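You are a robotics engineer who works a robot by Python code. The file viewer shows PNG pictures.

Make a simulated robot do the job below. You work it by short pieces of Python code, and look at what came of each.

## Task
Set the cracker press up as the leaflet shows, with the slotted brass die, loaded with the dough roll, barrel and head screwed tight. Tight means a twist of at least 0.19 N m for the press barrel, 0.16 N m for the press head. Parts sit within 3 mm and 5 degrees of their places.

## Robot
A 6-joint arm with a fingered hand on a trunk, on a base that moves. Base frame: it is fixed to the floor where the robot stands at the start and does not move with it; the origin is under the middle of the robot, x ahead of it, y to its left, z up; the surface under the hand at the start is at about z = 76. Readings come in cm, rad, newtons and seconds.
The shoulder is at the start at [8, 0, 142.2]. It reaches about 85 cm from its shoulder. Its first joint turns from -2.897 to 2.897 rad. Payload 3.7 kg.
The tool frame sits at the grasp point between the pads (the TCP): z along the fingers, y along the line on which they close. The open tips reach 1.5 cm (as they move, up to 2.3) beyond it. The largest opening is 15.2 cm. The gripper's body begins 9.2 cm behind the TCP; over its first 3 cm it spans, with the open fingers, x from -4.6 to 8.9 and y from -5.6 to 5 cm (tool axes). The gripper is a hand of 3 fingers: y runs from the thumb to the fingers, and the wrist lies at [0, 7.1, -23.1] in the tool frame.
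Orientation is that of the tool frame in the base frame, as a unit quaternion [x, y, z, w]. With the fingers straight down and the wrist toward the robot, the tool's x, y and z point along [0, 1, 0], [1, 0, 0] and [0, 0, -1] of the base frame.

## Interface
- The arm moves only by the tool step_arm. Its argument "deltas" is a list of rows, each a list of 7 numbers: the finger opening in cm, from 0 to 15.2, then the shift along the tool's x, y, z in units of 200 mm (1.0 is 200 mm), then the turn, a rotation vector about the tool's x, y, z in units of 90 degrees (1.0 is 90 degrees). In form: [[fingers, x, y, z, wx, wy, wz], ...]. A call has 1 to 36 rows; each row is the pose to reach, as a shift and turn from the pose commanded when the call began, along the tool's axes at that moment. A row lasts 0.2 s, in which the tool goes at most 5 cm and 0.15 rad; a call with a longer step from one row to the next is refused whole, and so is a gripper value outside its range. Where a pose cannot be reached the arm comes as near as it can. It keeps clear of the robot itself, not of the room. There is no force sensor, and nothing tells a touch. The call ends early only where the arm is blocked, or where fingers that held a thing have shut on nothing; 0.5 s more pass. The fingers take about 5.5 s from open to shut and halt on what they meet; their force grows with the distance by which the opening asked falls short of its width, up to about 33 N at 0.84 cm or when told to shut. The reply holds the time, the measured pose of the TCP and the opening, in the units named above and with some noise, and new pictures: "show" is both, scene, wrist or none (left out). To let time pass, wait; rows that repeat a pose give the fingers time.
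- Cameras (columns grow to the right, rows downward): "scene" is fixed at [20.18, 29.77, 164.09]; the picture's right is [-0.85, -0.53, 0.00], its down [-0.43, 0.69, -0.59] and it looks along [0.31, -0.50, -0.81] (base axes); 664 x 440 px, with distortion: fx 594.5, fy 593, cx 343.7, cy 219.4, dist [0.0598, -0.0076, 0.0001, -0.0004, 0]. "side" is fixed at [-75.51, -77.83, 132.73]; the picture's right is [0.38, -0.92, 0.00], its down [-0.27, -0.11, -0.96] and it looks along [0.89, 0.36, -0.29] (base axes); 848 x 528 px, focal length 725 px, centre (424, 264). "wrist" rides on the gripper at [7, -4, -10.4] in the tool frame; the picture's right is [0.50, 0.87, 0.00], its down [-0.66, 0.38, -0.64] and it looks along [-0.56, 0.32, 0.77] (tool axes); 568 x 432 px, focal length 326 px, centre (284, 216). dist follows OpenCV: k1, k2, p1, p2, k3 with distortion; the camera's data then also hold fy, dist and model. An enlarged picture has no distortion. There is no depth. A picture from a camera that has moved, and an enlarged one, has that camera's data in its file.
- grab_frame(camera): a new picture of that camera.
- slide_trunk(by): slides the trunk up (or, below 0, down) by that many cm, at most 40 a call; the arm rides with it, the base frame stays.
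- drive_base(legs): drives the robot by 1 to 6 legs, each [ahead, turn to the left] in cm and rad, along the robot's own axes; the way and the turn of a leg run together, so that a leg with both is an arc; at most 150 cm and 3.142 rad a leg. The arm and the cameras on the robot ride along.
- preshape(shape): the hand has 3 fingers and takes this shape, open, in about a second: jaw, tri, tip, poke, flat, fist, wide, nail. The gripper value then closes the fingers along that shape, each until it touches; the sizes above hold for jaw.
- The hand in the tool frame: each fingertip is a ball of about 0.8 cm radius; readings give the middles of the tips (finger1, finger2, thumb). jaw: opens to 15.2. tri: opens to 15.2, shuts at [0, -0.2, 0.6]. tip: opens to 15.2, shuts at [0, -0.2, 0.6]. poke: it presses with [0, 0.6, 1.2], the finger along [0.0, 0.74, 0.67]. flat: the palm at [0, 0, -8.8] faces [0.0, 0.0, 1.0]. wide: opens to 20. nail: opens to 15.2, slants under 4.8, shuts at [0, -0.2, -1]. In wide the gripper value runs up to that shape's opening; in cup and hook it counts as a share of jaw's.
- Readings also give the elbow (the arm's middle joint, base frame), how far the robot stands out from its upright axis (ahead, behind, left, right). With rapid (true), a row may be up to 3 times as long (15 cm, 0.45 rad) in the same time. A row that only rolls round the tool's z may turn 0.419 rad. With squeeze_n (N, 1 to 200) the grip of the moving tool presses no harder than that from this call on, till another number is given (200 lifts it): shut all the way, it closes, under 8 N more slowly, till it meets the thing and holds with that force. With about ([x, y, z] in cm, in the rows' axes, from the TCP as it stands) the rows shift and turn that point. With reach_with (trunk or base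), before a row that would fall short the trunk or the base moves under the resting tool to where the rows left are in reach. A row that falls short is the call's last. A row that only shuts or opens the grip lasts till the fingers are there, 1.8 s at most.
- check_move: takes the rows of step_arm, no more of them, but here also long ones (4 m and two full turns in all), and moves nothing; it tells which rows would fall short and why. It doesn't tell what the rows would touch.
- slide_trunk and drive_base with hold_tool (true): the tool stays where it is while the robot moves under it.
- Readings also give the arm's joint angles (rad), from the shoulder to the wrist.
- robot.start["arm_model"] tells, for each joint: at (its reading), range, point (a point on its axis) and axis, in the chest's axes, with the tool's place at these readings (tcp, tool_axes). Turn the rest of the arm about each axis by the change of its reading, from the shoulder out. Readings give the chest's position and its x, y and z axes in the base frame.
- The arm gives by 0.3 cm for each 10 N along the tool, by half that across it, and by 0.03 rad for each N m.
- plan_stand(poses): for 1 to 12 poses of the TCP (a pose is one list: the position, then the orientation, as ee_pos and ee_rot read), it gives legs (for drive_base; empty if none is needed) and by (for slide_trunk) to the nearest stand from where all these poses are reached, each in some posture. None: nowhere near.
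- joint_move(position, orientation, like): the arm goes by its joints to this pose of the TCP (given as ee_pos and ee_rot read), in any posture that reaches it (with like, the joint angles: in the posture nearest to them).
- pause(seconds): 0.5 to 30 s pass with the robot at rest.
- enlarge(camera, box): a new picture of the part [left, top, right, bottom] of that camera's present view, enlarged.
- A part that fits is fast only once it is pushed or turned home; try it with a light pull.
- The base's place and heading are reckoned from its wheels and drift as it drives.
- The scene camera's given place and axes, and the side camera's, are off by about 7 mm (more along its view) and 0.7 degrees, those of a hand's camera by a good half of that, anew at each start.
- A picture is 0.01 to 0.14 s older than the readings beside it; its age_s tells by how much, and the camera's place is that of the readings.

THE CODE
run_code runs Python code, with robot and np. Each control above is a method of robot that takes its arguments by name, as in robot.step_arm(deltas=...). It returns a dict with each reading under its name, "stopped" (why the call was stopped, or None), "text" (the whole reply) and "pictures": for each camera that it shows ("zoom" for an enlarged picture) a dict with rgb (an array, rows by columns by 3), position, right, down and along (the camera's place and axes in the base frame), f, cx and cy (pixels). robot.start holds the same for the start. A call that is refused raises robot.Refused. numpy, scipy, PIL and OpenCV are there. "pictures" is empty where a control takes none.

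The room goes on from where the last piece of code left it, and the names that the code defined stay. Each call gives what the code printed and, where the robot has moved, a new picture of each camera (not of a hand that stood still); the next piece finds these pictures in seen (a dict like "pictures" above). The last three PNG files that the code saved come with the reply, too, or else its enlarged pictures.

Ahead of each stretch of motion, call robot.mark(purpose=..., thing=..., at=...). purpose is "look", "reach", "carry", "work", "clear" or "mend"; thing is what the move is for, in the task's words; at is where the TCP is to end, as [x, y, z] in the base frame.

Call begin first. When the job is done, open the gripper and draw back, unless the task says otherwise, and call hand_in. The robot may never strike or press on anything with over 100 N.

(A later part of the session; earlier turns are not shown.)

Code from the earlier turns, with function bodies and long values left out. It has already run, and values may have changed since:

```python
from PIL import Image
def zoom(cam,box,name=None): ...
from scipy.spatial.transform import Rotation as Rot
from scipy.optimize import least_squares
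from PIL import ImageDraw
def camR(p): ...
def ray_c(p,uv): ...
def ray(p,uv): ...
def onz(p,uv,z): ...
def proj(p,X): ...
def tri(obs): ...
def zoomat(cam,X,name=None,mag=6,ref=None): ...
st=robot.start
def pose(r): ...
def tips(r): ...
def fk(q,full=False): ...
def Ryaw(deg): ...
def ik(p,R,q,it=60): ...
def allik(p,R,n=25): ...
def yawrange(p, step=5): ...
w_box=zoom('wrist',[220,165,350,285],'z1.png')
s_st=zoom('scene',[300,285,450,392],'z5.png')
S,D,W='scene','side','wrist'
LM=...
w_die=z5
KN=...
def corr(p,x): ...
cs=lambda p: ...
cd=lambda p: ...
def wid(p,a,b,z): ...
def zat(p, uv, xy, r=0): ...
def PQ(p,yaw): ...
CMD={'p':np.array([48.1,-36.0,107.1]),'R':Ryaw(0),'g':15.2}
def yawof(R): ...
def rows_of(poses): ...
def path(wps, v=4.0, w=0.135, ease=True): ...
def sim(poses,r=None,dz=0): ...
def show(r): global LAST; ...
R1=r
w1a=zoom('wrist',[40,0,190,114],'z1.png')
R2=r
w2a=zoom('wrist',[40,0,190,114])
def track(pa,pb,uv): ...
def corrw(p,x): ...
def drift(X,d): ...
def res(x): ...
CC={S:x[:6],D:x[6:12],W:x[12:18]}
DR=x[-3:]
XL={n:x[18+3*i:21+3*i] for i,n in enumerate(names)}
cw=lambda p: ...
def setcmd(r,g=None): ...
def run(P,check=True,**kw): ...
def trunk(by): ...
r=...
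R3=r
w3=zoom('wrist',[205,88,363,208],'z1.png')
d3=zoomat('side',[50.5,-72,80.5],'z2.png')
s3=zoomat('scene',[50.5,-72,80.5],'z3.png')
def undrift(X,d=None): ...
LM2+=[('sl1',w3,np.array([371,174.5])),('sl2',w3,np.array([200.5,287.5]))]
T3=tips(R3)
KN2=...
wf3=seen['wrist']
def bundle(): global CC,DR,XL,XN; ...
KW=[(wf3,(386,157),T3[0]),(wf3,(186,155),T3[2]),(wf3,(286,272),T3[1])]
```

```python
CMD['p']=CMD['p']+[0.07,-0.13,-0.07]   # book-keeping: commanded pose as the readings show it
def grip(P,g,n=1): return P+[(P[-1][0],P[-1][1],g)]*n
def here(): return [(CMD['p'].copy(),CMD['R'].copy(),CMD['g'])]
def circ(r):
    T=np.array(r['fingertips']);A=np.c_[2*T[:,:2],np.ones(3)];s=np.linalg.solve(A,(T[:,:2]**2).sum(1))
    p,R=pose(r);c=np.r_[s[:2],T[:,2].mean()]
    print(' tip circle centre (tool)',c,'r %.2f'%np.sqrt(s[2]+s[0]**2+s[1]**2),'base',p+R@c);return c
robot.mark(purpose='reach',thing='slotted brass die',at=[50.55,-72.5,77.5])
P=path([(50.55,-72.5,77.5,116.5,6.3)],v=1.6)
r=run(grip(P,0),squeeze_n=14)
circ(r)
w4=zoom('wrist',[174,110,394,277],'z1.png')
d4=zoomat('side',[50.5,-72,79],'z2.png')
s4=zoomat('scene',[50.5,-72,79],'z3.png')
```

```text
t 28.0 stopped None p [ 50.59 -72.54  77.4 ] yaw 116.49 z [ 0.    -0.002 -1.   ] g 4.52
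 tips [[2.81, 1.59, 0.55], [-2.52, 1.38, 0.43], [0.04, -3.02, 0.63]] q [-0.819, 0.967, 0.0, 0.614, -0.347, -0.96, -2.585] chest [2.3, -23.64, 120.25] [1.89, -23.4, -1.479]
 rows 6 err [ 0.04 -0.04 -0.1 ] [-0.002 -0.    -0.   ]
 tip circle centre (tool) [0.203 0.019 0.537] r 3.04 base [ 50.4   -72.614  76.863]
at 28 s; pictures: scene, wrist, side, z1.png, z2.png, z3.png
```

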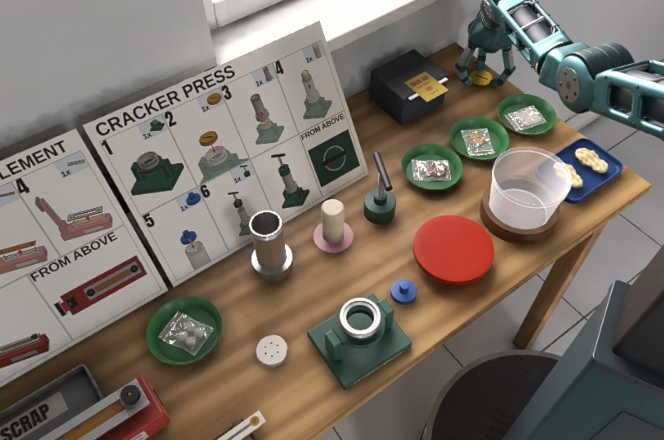

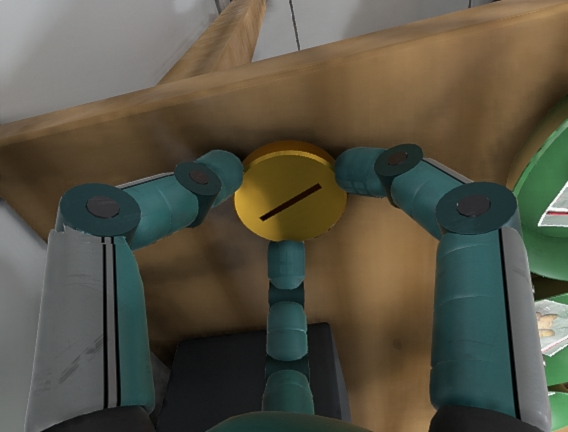

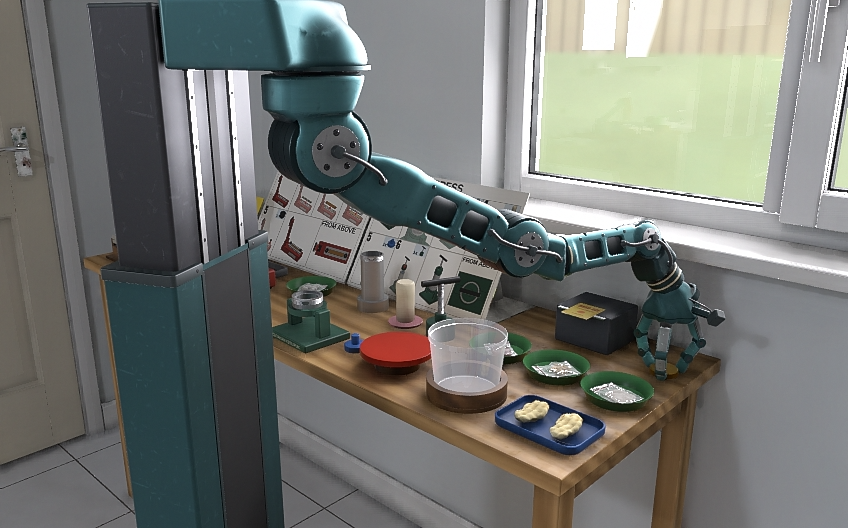

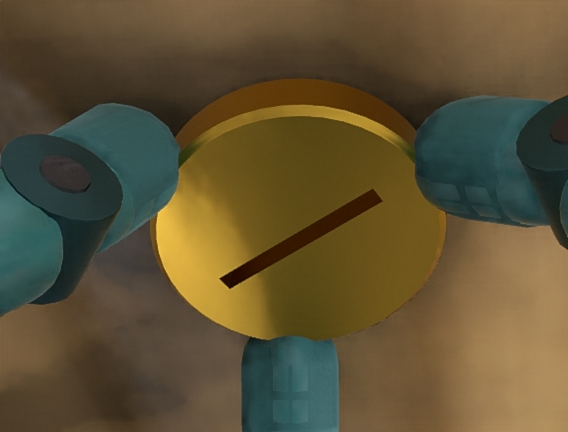

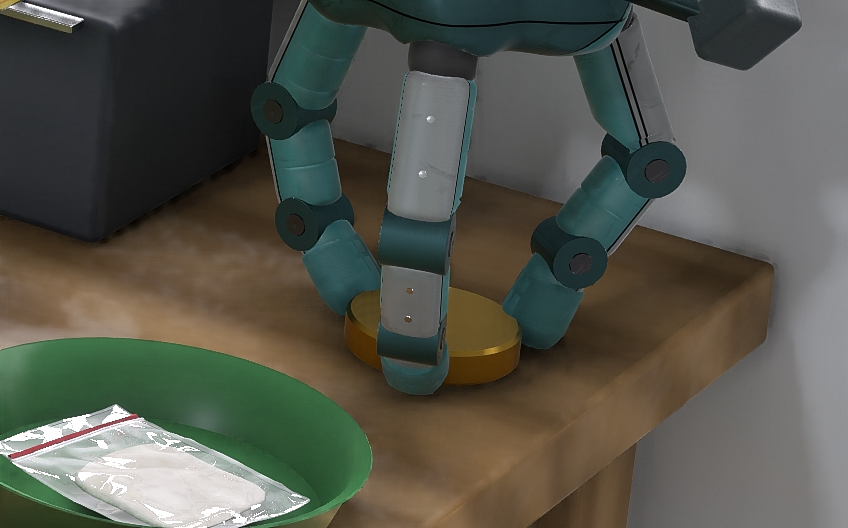

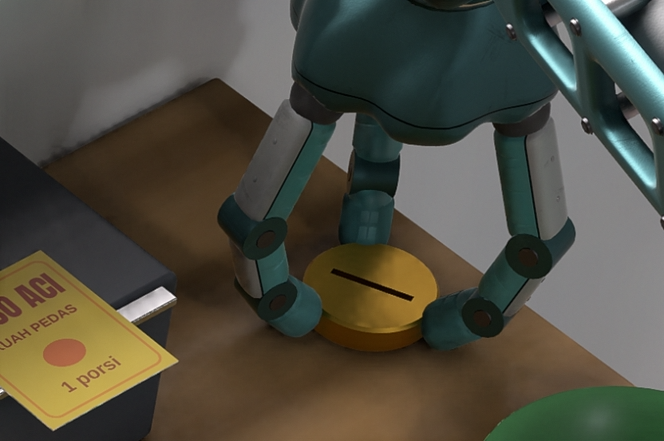

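```python
R4=r
robot.mark(purpose='carry',thing='slotted brass die',at=[40.45,-5.2,86.3])
r=trunk(19);circ(r)
w5=zoom('wrist',[174,110,394,277],'z1.png')
print(track(w4,w5,(225,283))-(225,283),track(w4,w5,(378,195))-(378,195))
```

```text
t 30.9 stopped None p [ 50.55 -72.53  96.43] yaw 116.49 z [ 0.  0. -1.] g 4.52
 tips [[2.81, 1.59, 0.55], [-2.52, 1.38, 0.43], [0.04, -3.02, 0.63]] q [-0.817, 0.967, 0.0, 0.613, -0.347, -0.96, -2.585] chest [2.28, -23.55, 139.05] [1.89, -23.4, -1.479]
 err [ 0.   -0.03 -0.07]
 tip circle centre (tool) [0.203 0.019 0.537] r 3.04 base [ 50.36  -72.603  95.893]
[ 0.975 -0.212] [ -0.042 -78.794]
at 31 s; pictures: scene, wrist, side, z1.png
```

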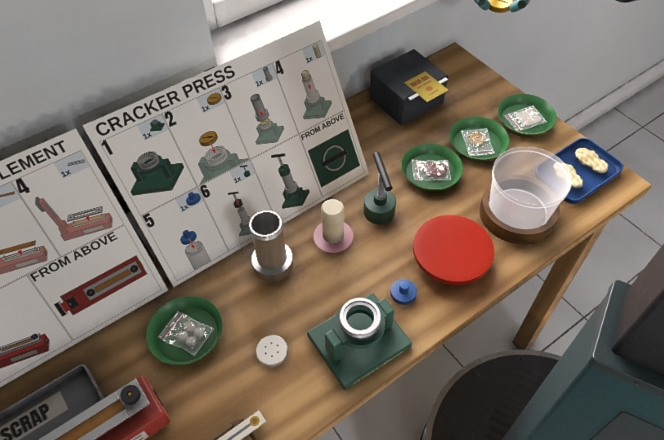

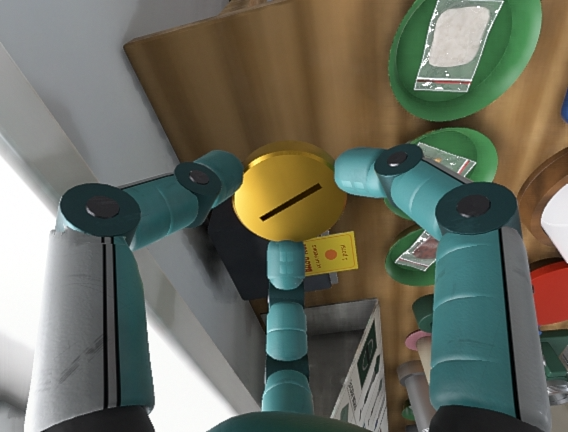

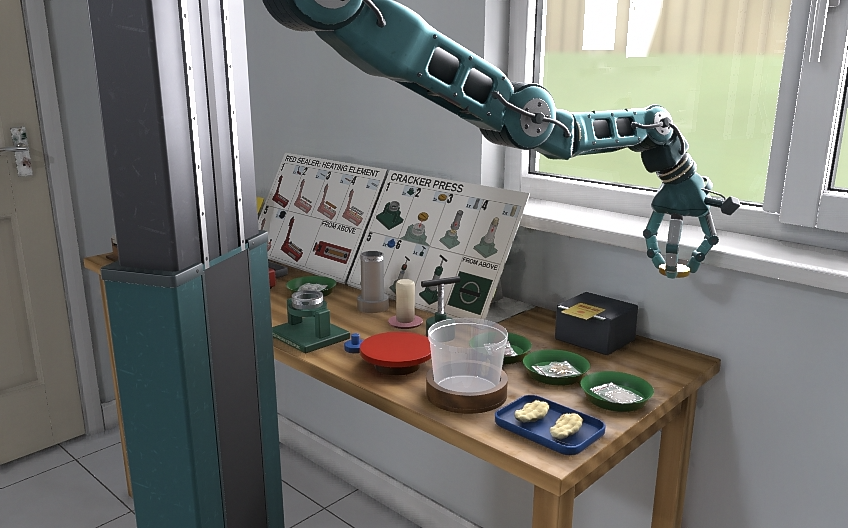

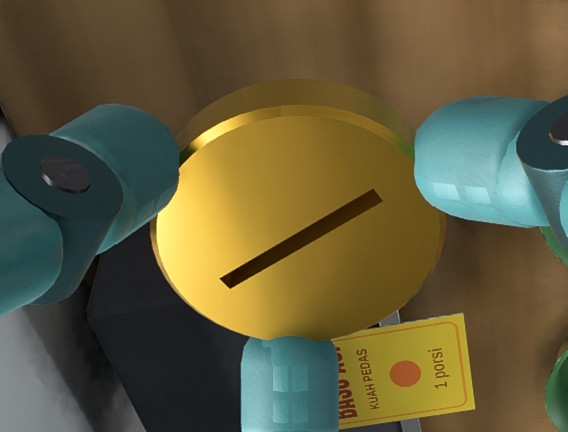

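```python
# tool pose from the wrist picture's own camera data (second reading)
MOUNT=[]
for rr,k in((st,w_box),(R1,w1a),(R2,w2a),(R3,w3),(R4,w4),(r,w5)):
    p,R=pose(rr);MOUNT.append((R.T@(k['position']-p),R.T@camR(k)))
mp=np.mean([m[0] for m in MOUNT],0);mR=Rot.from_matrix([m[1] for m in MOUNT]).mean().as_matrix()
print(mp,np.std([m[0] for m in MOUNT],0))
def toolcam(k):
    q=dict(k);q['position']=mp;q['right'],q['down'],q['along']=mR.T;return cw(q)
def campose(k):
    R=camR(k)@mR.T;return k['position']-R@mp,R
print(campose(w4)[0],campose(w5)[0])
sl=onz(toolcam(w5),[(225,283.5),(378,194.5)],0.24);dc=sl.mean(0);print('die in tool',dc,np.linalg.norm(sl[0]-sl[1]))
v=Ryaw(116.5)@(sl[0]-sl[1]);a0=np.degrees(np.arctan2(v[1],v[0]));print('slot angle',a0)
Xd=drift(tri([(cs(s4),(371.5,285)),(cd(d4),(433,318))])[0],DR);print(Xd,Ryaw(116.5).T@(Xd-pose(R4)[0]))
cn=drift(onz(cs(s_st),[(52,195),(205,423),(485,241),(322,33)],77.5),DR);v=cn[0]-cn[3]+cn[1]-cn[2];STA=np.degrees(np.arctan2(v[1],v[0]));print('stand angle',STA,cn.mean(0))
yp=116.5+STA-a0
tgt=XN['ring']-Ryaw(yp)@np.r_[dc[:2],0];print(yp,tgt)
robot.mark(purpose='carry',thing='slotted brass die',at=[float(tgt[0]),float(tgt[1]),86.3])
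P=path([(46.5,-42,96,143,0),(41.3,-12,94.5,174,0),(tgt[0],tgt[1],90.0,yp,0)],v=4.5)
print(sim(P)[::3])
r=run(P)
R6=r
w6=zoom('wrist',[164,70,404,252],'z1.png')
d6=zoomat('side',[40.4,-5.2,87],'z2.png')
s6=zoomat('scene',[40.4,-5.2,86],'z3.png')
```

```text
[  6.92   -4.055 -10.455] [0.084 0.077 0.071]
[ 50.569 -72.391  77.427] [ 50.679 -72.444  96.387]
die in tool [ 0.165 -0.034  0.24 ] 3.1412914452532963
slot angle 2.6838329612265275
[ 50.542 -72.535  77.139] [0.041 0.026 0.261]
stand angle 66.21365273554888 [40.482 -5.431 77.5  ]
180.02981977432233 [40.412 -5.203 85.102]
[[-0.835  0.886  0.796 -0.321 -1.055 -2.632  1.   ]
 [-0.994  0.577  1.4   -0.278 -1.334 -2.738  1.   ]
 [-1.225  0.377  1.739 -0.291 -1.475 -2.75   1.   ]
 [-1.52   0.263  1.907 -0.335 -1.546 -2.706  1.   ]
 [-1.847  0.24   1.92  -0.386 -1.562 -2.634  1.   ]
 [-2.132  0.305  1.714 -0.43  -1.459 -2.518  1.   ]]
t 35.2 stopped None p [40.58 -5.01 89.79] yaw -179.68 z [ 0.004 -0.001 -1.   ] g 4.49
 tips [[2.81, 1.59, 0.55], [-2.51, 1.43, 0.65], [0.04, -3.02, 0.63]] q [-2.194, 0.33, 0.0, 1.555, -0.449, -1.339, -2.449] chest [2.23, -23.5, 139.05] [1.89, -23.4, -1.479]
 rows 18 err [ 0.168  0.193 -0.21 ] [-0.001 -0.004  0.005]
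at 35 s; pictures: scene, wrist, side, z1.png, z2.png, z3.png
```

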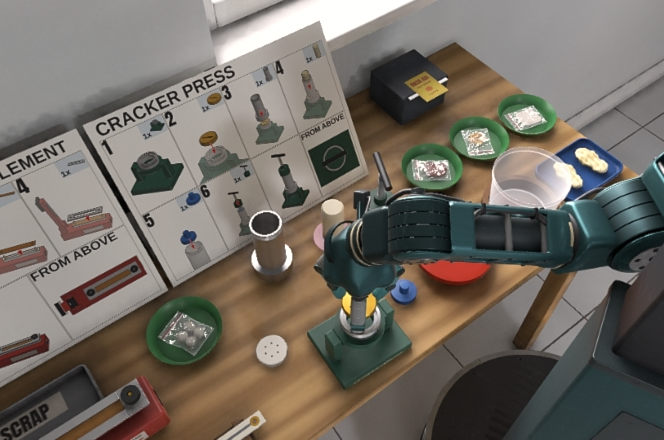

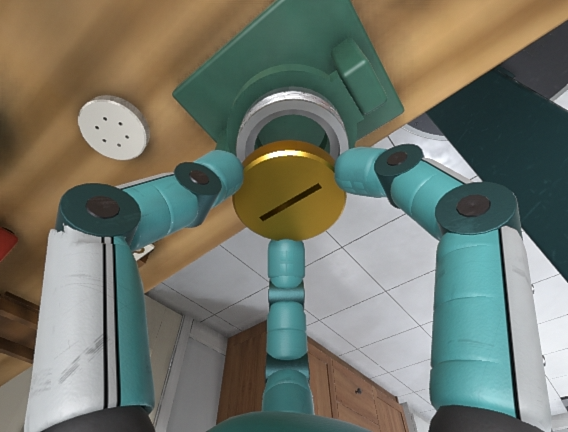

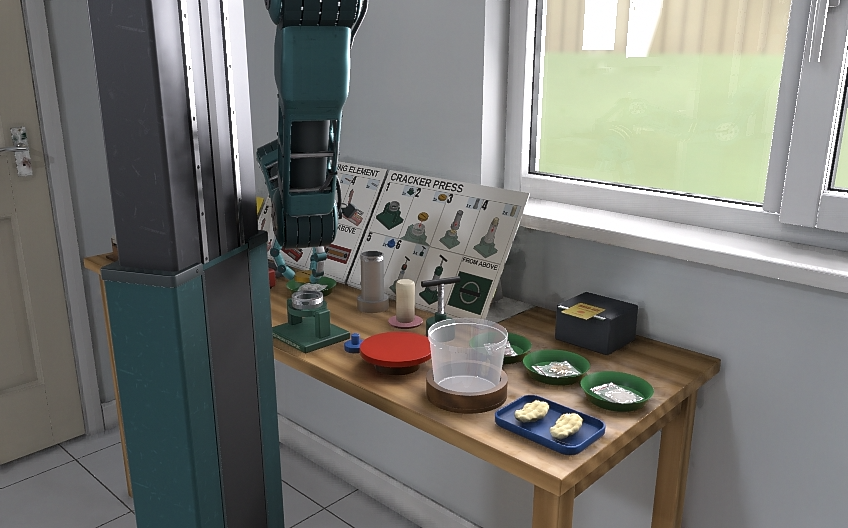

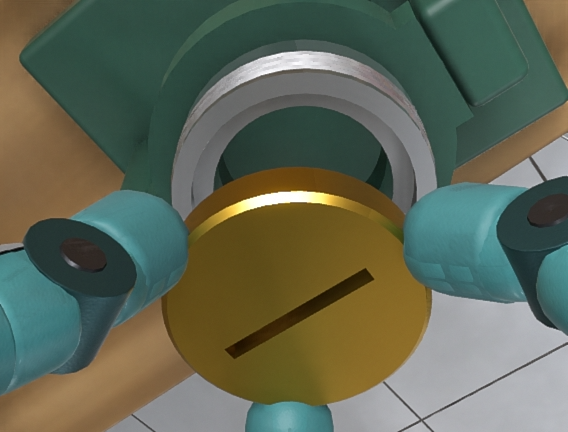

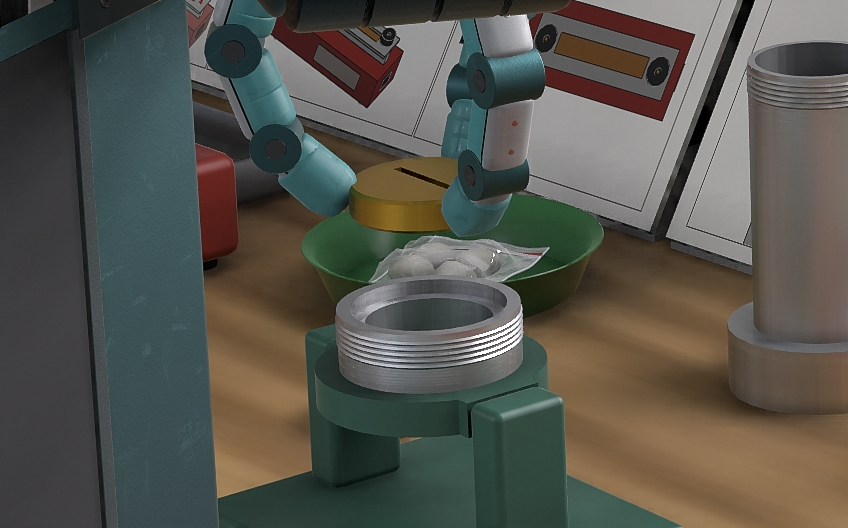

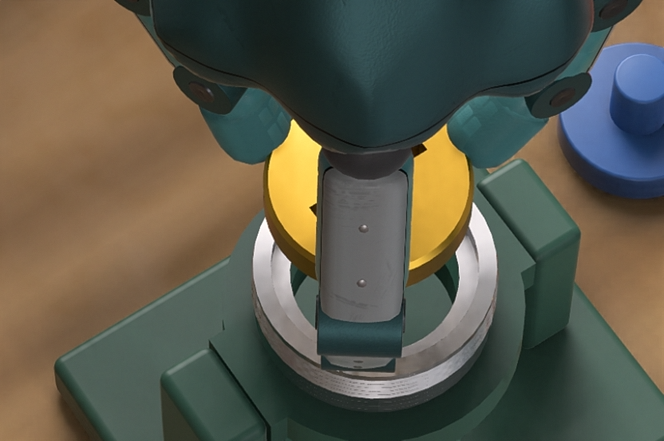

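```python
def newframe(p):
    q=dict(p);Rz=Rot.from_rotvec([0,0,DR[2]]).as_matrix()
    q['position']=drift(p['position'],DR)
    for k in('right','down','along'): q[k]=Rz@p[k]
    return q
ns=lambda p:newframe(cs(p));nd=lambda p:newframe(cd(p))
def circle(c,r,n=90,tilt=(0,0)):
    t=np.linspace(0,2*np.pi,n,endpoint=False)
    return np.array(c)+Rot.from_rotvec([tilt[0],tilt[1],0]).apply(np.c_[r*np.cos(t),r*np.sin(t),0*t])
def overlay(p,circs,name,sc=2,crop=None):
    im=Image.fromarray(p['rgb']);im=im.resize((im.width*sc,im.height*sc),Image.BICUBIC);d=ImageDraw.Draw(im)
    for i,C in enumerate(circs):
        for u,v in (proj(p,C).reshape(-1,2))*sc:
            d.ellipse([u-1,v-1,u+1,v+1],fill=['red','blue','magenta','lime'][i%4])
    if crop: im=im.crop([k*sc for k in crop])
    im.save(name)
def fitc(obs,c0,r0,fixr=False,fixz=False,tilt=False):
    # obs: (camera, pixels on the circle)
    def f(x):
        n=Rot.from_rotvec([x[4],x[5],0]).apply([0,0,1]);e=[]
        for p,uv in obs:
            U=proj(p,circle(x[:3],x[3],1440,x[4:6]));ctr=U.mean(0)
            for q in np.array(uv,float):
                i=np.argmin(((U-q)**2).sum(1));t=U[(i+1)%1440]-U[i-1];nn=np.array([t[1],-t[0]])/np.linalg.norm(t)
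                e.append((q-U[i])@nn)
        return np.r_[e,(x[3]-r0)*(1e3 if fixr else .1),(x[2]-c0[2])*(1e3 if fixz else .1),x[4:6]*(1 if tilt else 1e4)]
    s=least_squares(f,np.r_[c0,r0,0,0],diff_step=None);print('  fit',s.x,'rms %.2f'%np.sqrt(np.mean(s.fun**2)));return s.x
sA=tri([(cw(w6),(229.5,353)),(nd(d6),(398,169.5))]);print('slot end',sA)
xd=fitc([(cw(w6),[(161,302),(433,290),(298,191),(240,201),(200,223),(360,201),(400,228),(200,370),(400,366),(350,397)]),
         (nd(d6),[(349,182),(420,157),(380,162),(400,206),(430,207)]),
         (ns(s6),[(263,186),(474,180),(290,247),(450,238)])],[40.5,-5.1,89.4],2.5,tilt=True)
xr=fitc([(cw(w6),[(191,200),(413,195),(303,91),(240,110),(366,110)]),
         (nd(d6),[(351,305),(508,304),(429,282),(429,326)]),
         (ns(s6),[(271,268),(479,265)])],XN['ring'],2.55)
p6,R6m=pose(R6);print('die by tool',p6+R6m@dc,campose(w6)[0],XN['ring'])
for k,p,nm,cr in((0,cw(w6),'z1.png',None),(1,nd(d6),'z2.png',[250,120,600,400]),(2,ns(s6),'z3.png',[200,90,560,420])):
    overlay(p,[circle(xd[:3],xd[3],tilt=xd[4:]),circle(xr[:3],xr[3]),circle(xr[:3],3.0)],nm,2 if k==0 else 3,cr)
```

```text
slot end (array([41.375, -3.798, 89.318]), [0.05, 0.05])
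  fit [40.738 -5.275 89.29   2.468 -0.002 -0.018] rms 1.50
  fit [40.522 -5.314 85.103  2.517 -0.     0.   ] rms 2.18
die by tool [40.616 -5.175 89.55 ] [40.714 -5.1   89.714] [40.446 -5.369 85.102]
at 35 s; pictures: z1.png, z2.png, z3.png
```

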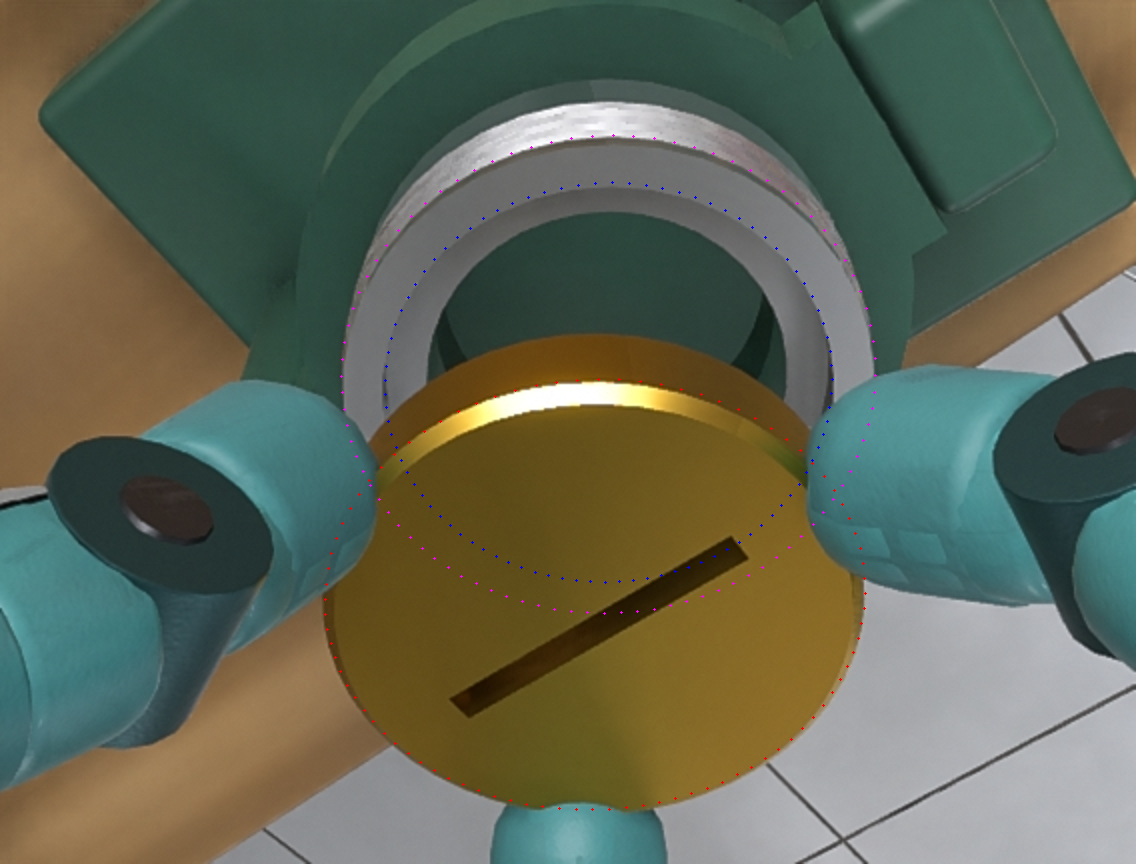

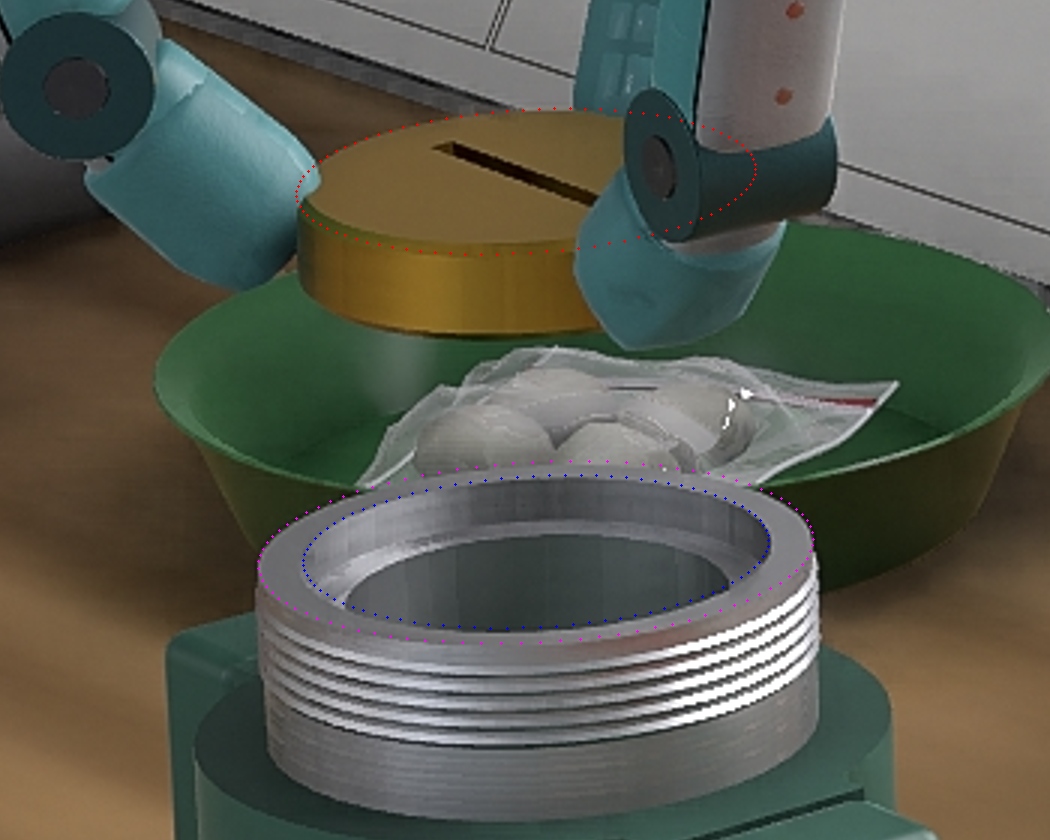

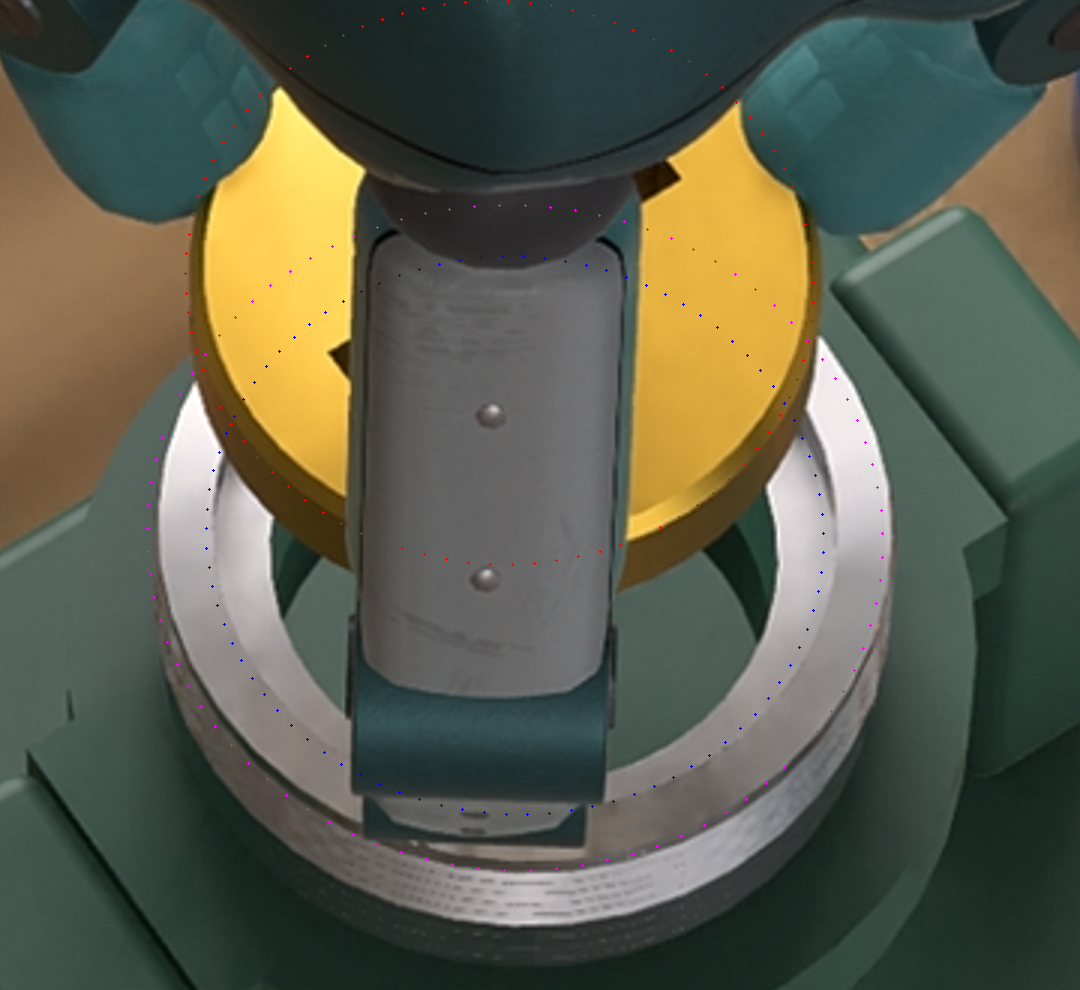

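```python
d=np.array([-0.21,-0.07,-2.92]);t=CMD['p']+d
robot.mark(purpose='carry',thing='slotted brass die',at=(p6+d).tolist())
r=run(path([(*t,179.9,0)],v=1.2));R7=r
w7=zoom('wrist',[164,90,404,272],'z1.png')
d7=zoomat('side',[40.4,-5.2,87])
s7=zoomat('scene',[40.4,-5.2,86])
print(campose(w7)[0])
overlay(nd(d7),[],'z2.png',3,[250,160,600,420]);overlay(ns(s7),[],'z3.png',3,[200,90,560,420])
```

```text
t 36.7 stopped None p [40.23 -5.21 86.93] yaw -179.68 z [ 0.004 -0.001 -1.   ] g 4.48
 tips [[2.81, 1.59, 0.55], [-2.51, 1.43, 0.65], [0.04, -3.02, 0.63]] q [-2.197, 0.307, 0.0, 1.482, -0.463, -1.255, -2.403] chest [2.34, -23.47, 139.22] [1.89, -23.4, -1.479]
 rows 5 err [ 0.028  0.063 -0.15 ] [-0.001 -0.004  0.007]
[40.214 -5.391 86.821]
at 37 s; pictures: scene, wrist, side, z1.png, z2.png, z3.png
```

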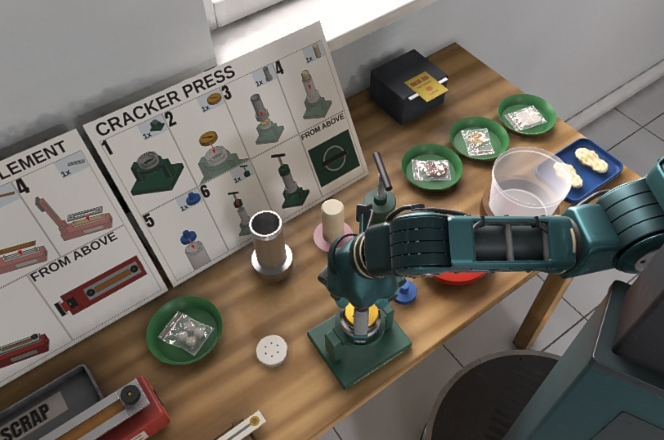

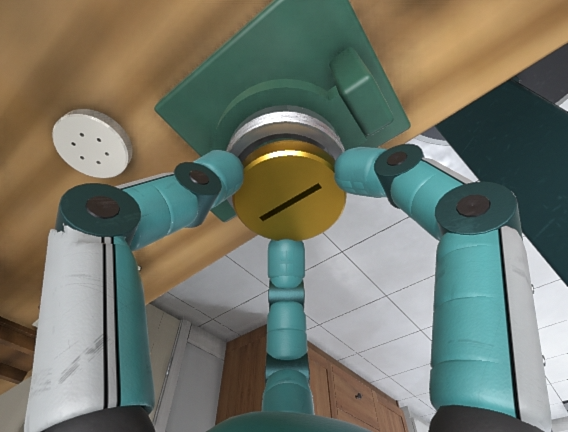

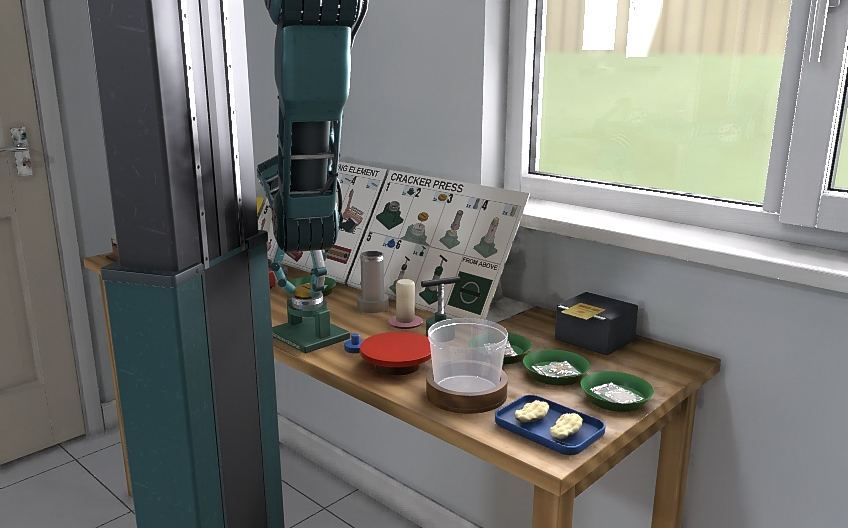

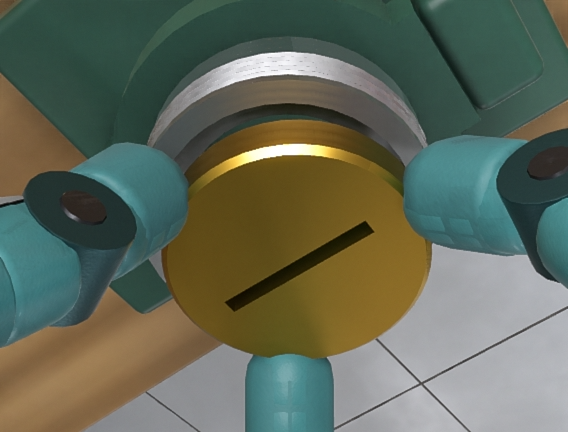

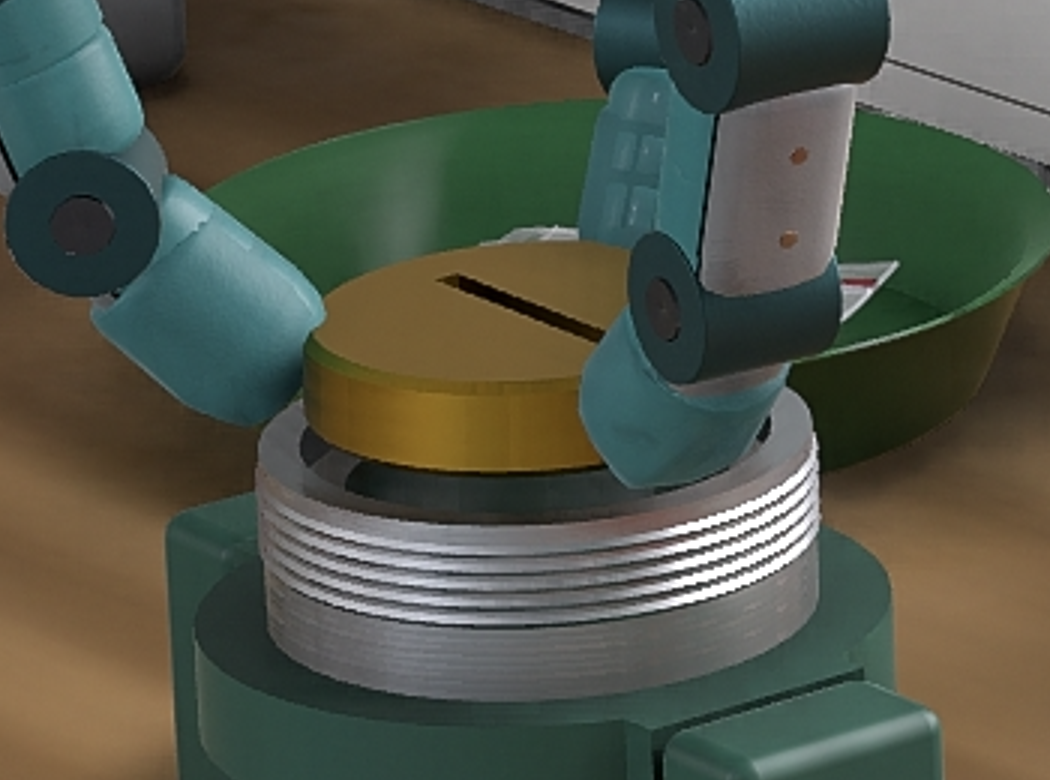

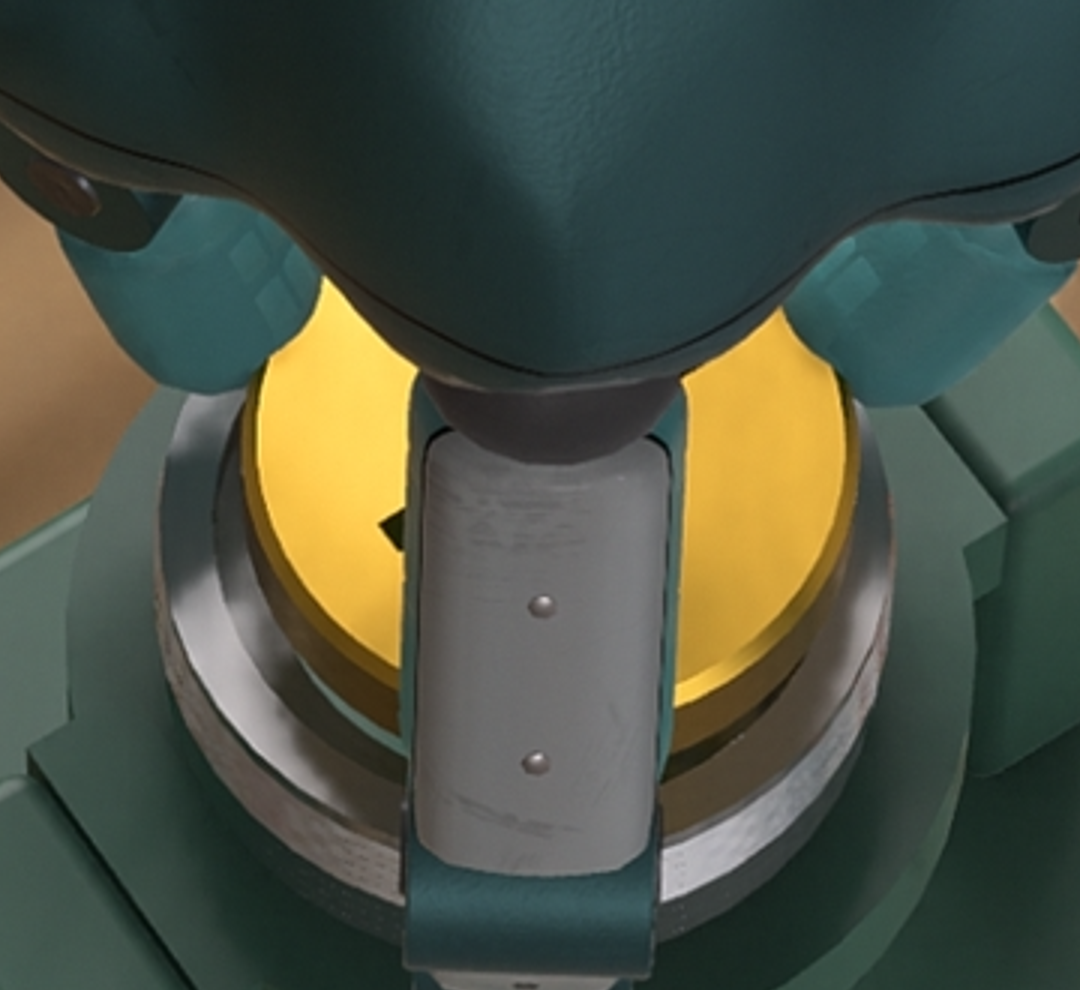

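```python
d=np.array([0.15,0.10,-0.38]);t=CMD['p']+d
r=run(path([(*t,179.9,0)],v=1.2));R7=r
w7=zoom('wrist',[164,90,404,272],'z1.png')
d7=zoomat('side',[40.4,-5.2,87])
s7=zoomat('scene',[40.4,-5.2,86])
print(campose(w7)[0])
overlay(nd(d7),[],'z2.png',3,[250,160,600,420]);overlay(ns(s7),[],'z3.png',3,[200,90,560,420])
```

```text
t 37.6 stopped None p [40.29 -5.16 86.55] yaw -179.68 z [ 0.004 -0.001 -1.   ] g 4.48
 tips [[2.81, 1.59, 0.55], [-2.51, 1.43, 0.65], [0.04, -3.02, 0.63]] q [-2.197, 0.312, 0.0, 1.461, -0.464, -1.241, -2.396] chest [2.35, -23.47, 139.22] [1.89, -23.4, -1.479]
 rows 2 err [-0.062  0.013 -0.15 ] [-0.001 -0.004  0.007]
[40.371 -5.252 86.562]
at 38 s; pictures: scene, wrist, side, z1.png, z2.png, z3.png
```

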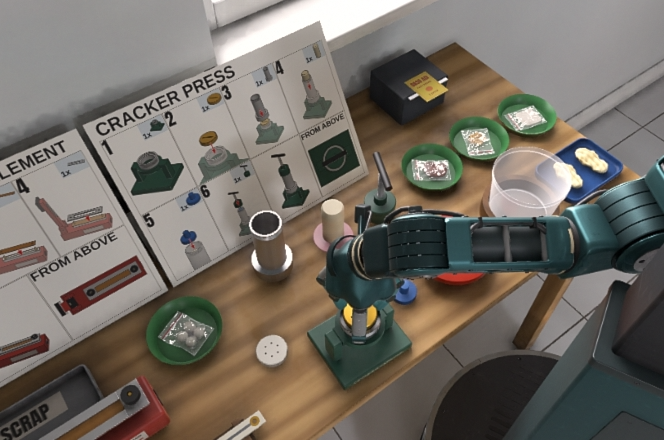

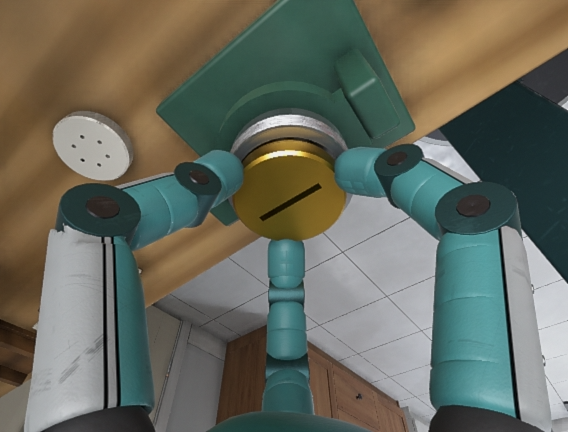

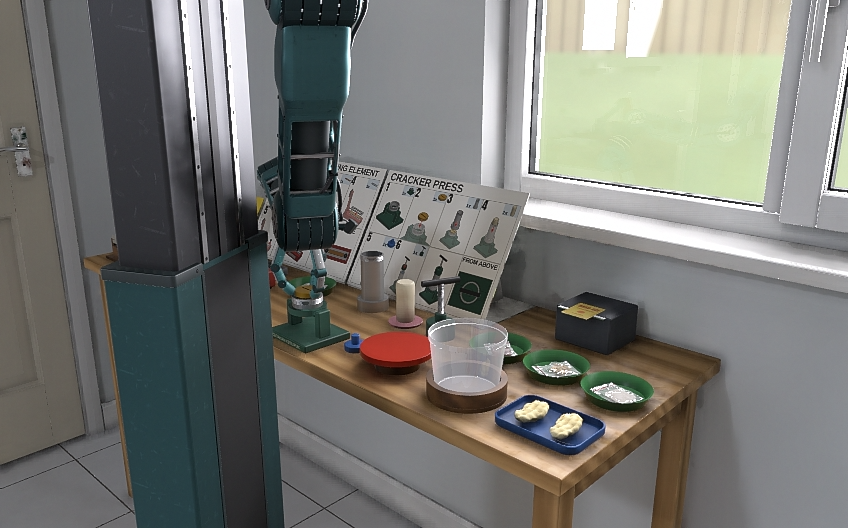

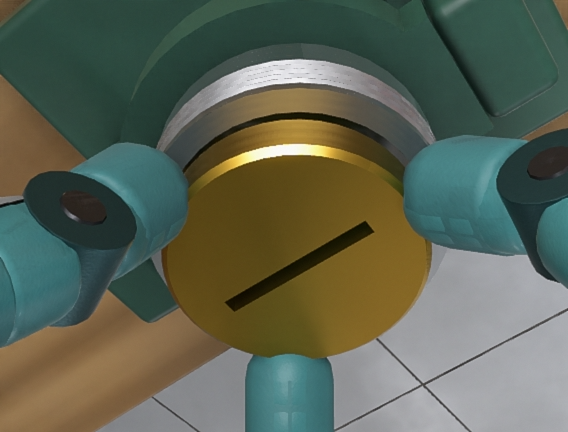

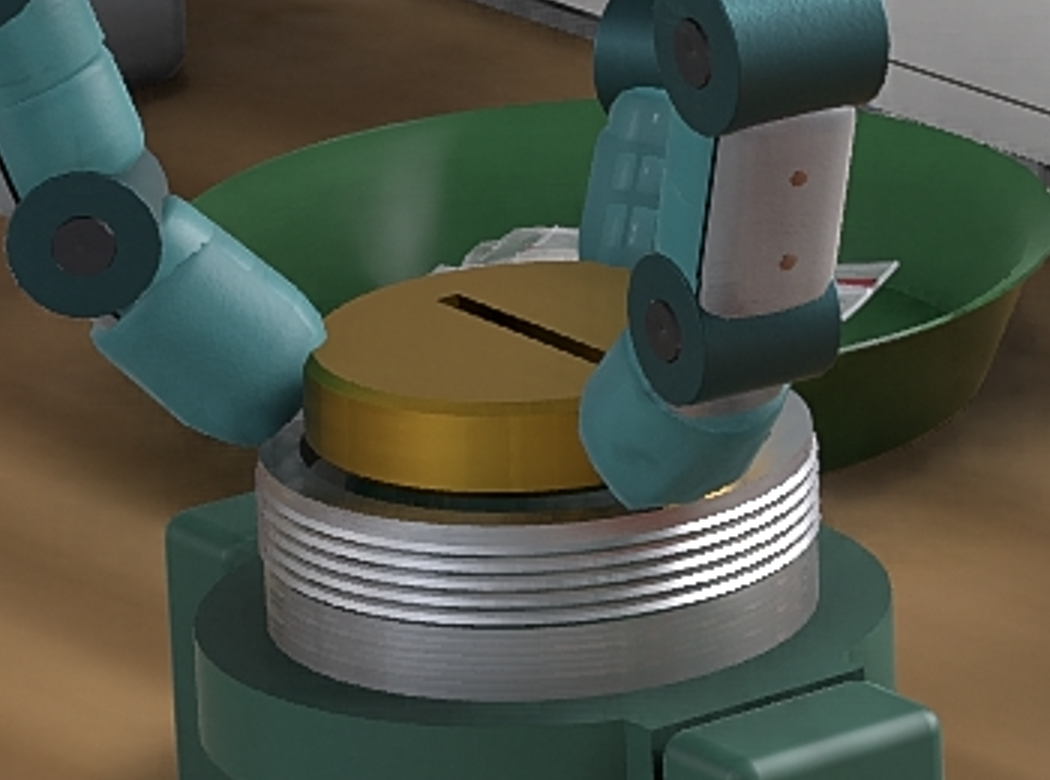

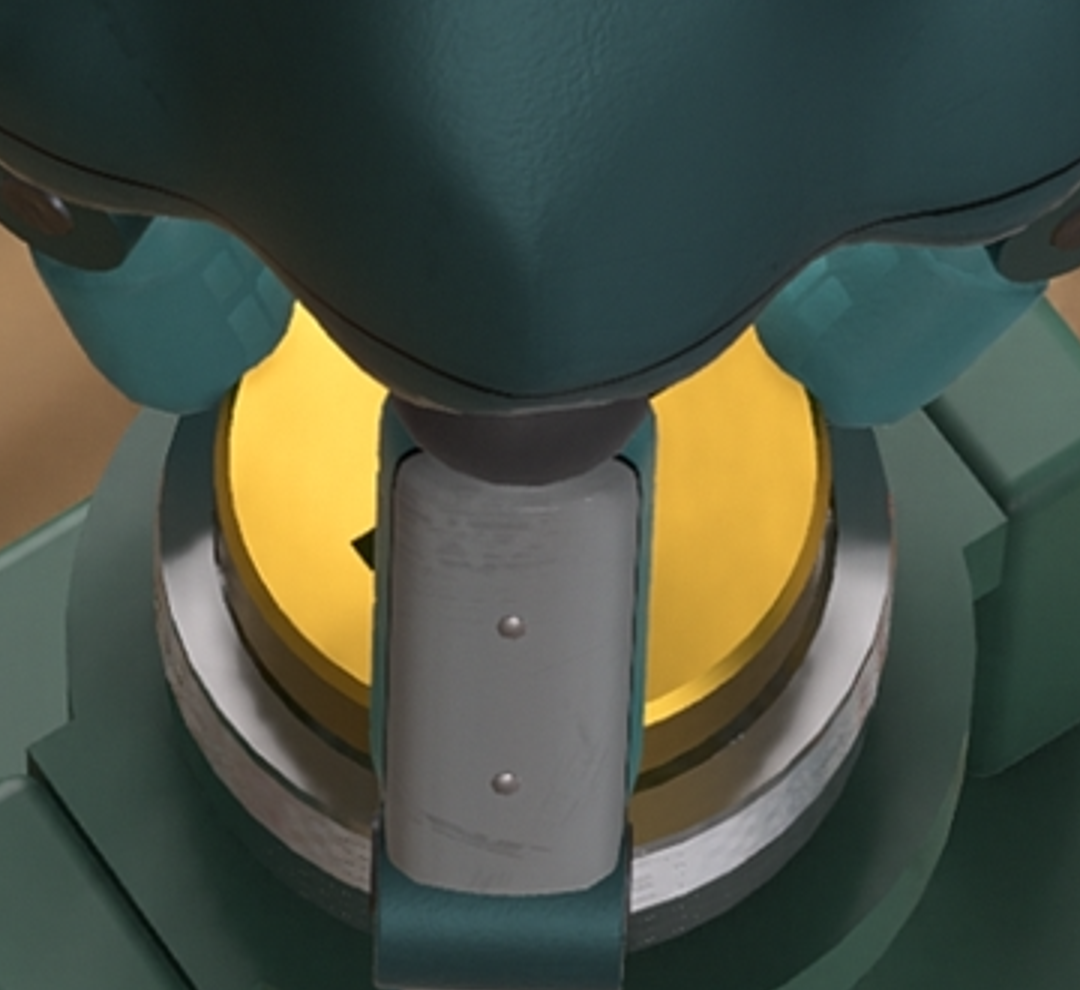

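```python
t=CMD['p']+[0,0,-0.32]
robot.mark(purpose='carry',thing='slotted brass die',at=t.tolist())
r=run(grip(path([(*t,179.9,0)],v=1.2),6.3));R8=r
w8=zoom('wrist',[164,90,404,272],'z1.png')
d8=zoomat('side',[40.4,-5.2,87])
s8=zoomat('scene',[40.4,-5.2,86])
print(campose(w8)[0])
overlay(nd(d8),[],'z2.png',3,[250,160,600,420]);overlay(ns(s8),[],'z3.png',3,[200,90,560,420])
```

```text
t 39.0 stopped None p [40.35 -5.08 86.22] yaw -179.68 z [ 0.004 -0.001 -1.   ] g 6.3
 tips [[3.58, 2.05, 0.63], [-3.37, 2.04, 0.6], [0.0, -3.92, 0.56]] q [-2.197, 0.311, 0.0, 1.45, -0.466, -1.232, -2.391] chest [2.33, -23.48, 139.22] [1.89, -23.4, -1.479]
 rows 2 err [-0.002  0.093 -0.16 ] [-0.001 -0.004  0.007]
[40.392 -5.256 86.318]
at 39 s; pictures: scene, wrist, side, z1.png, z2.png, z3.png
```

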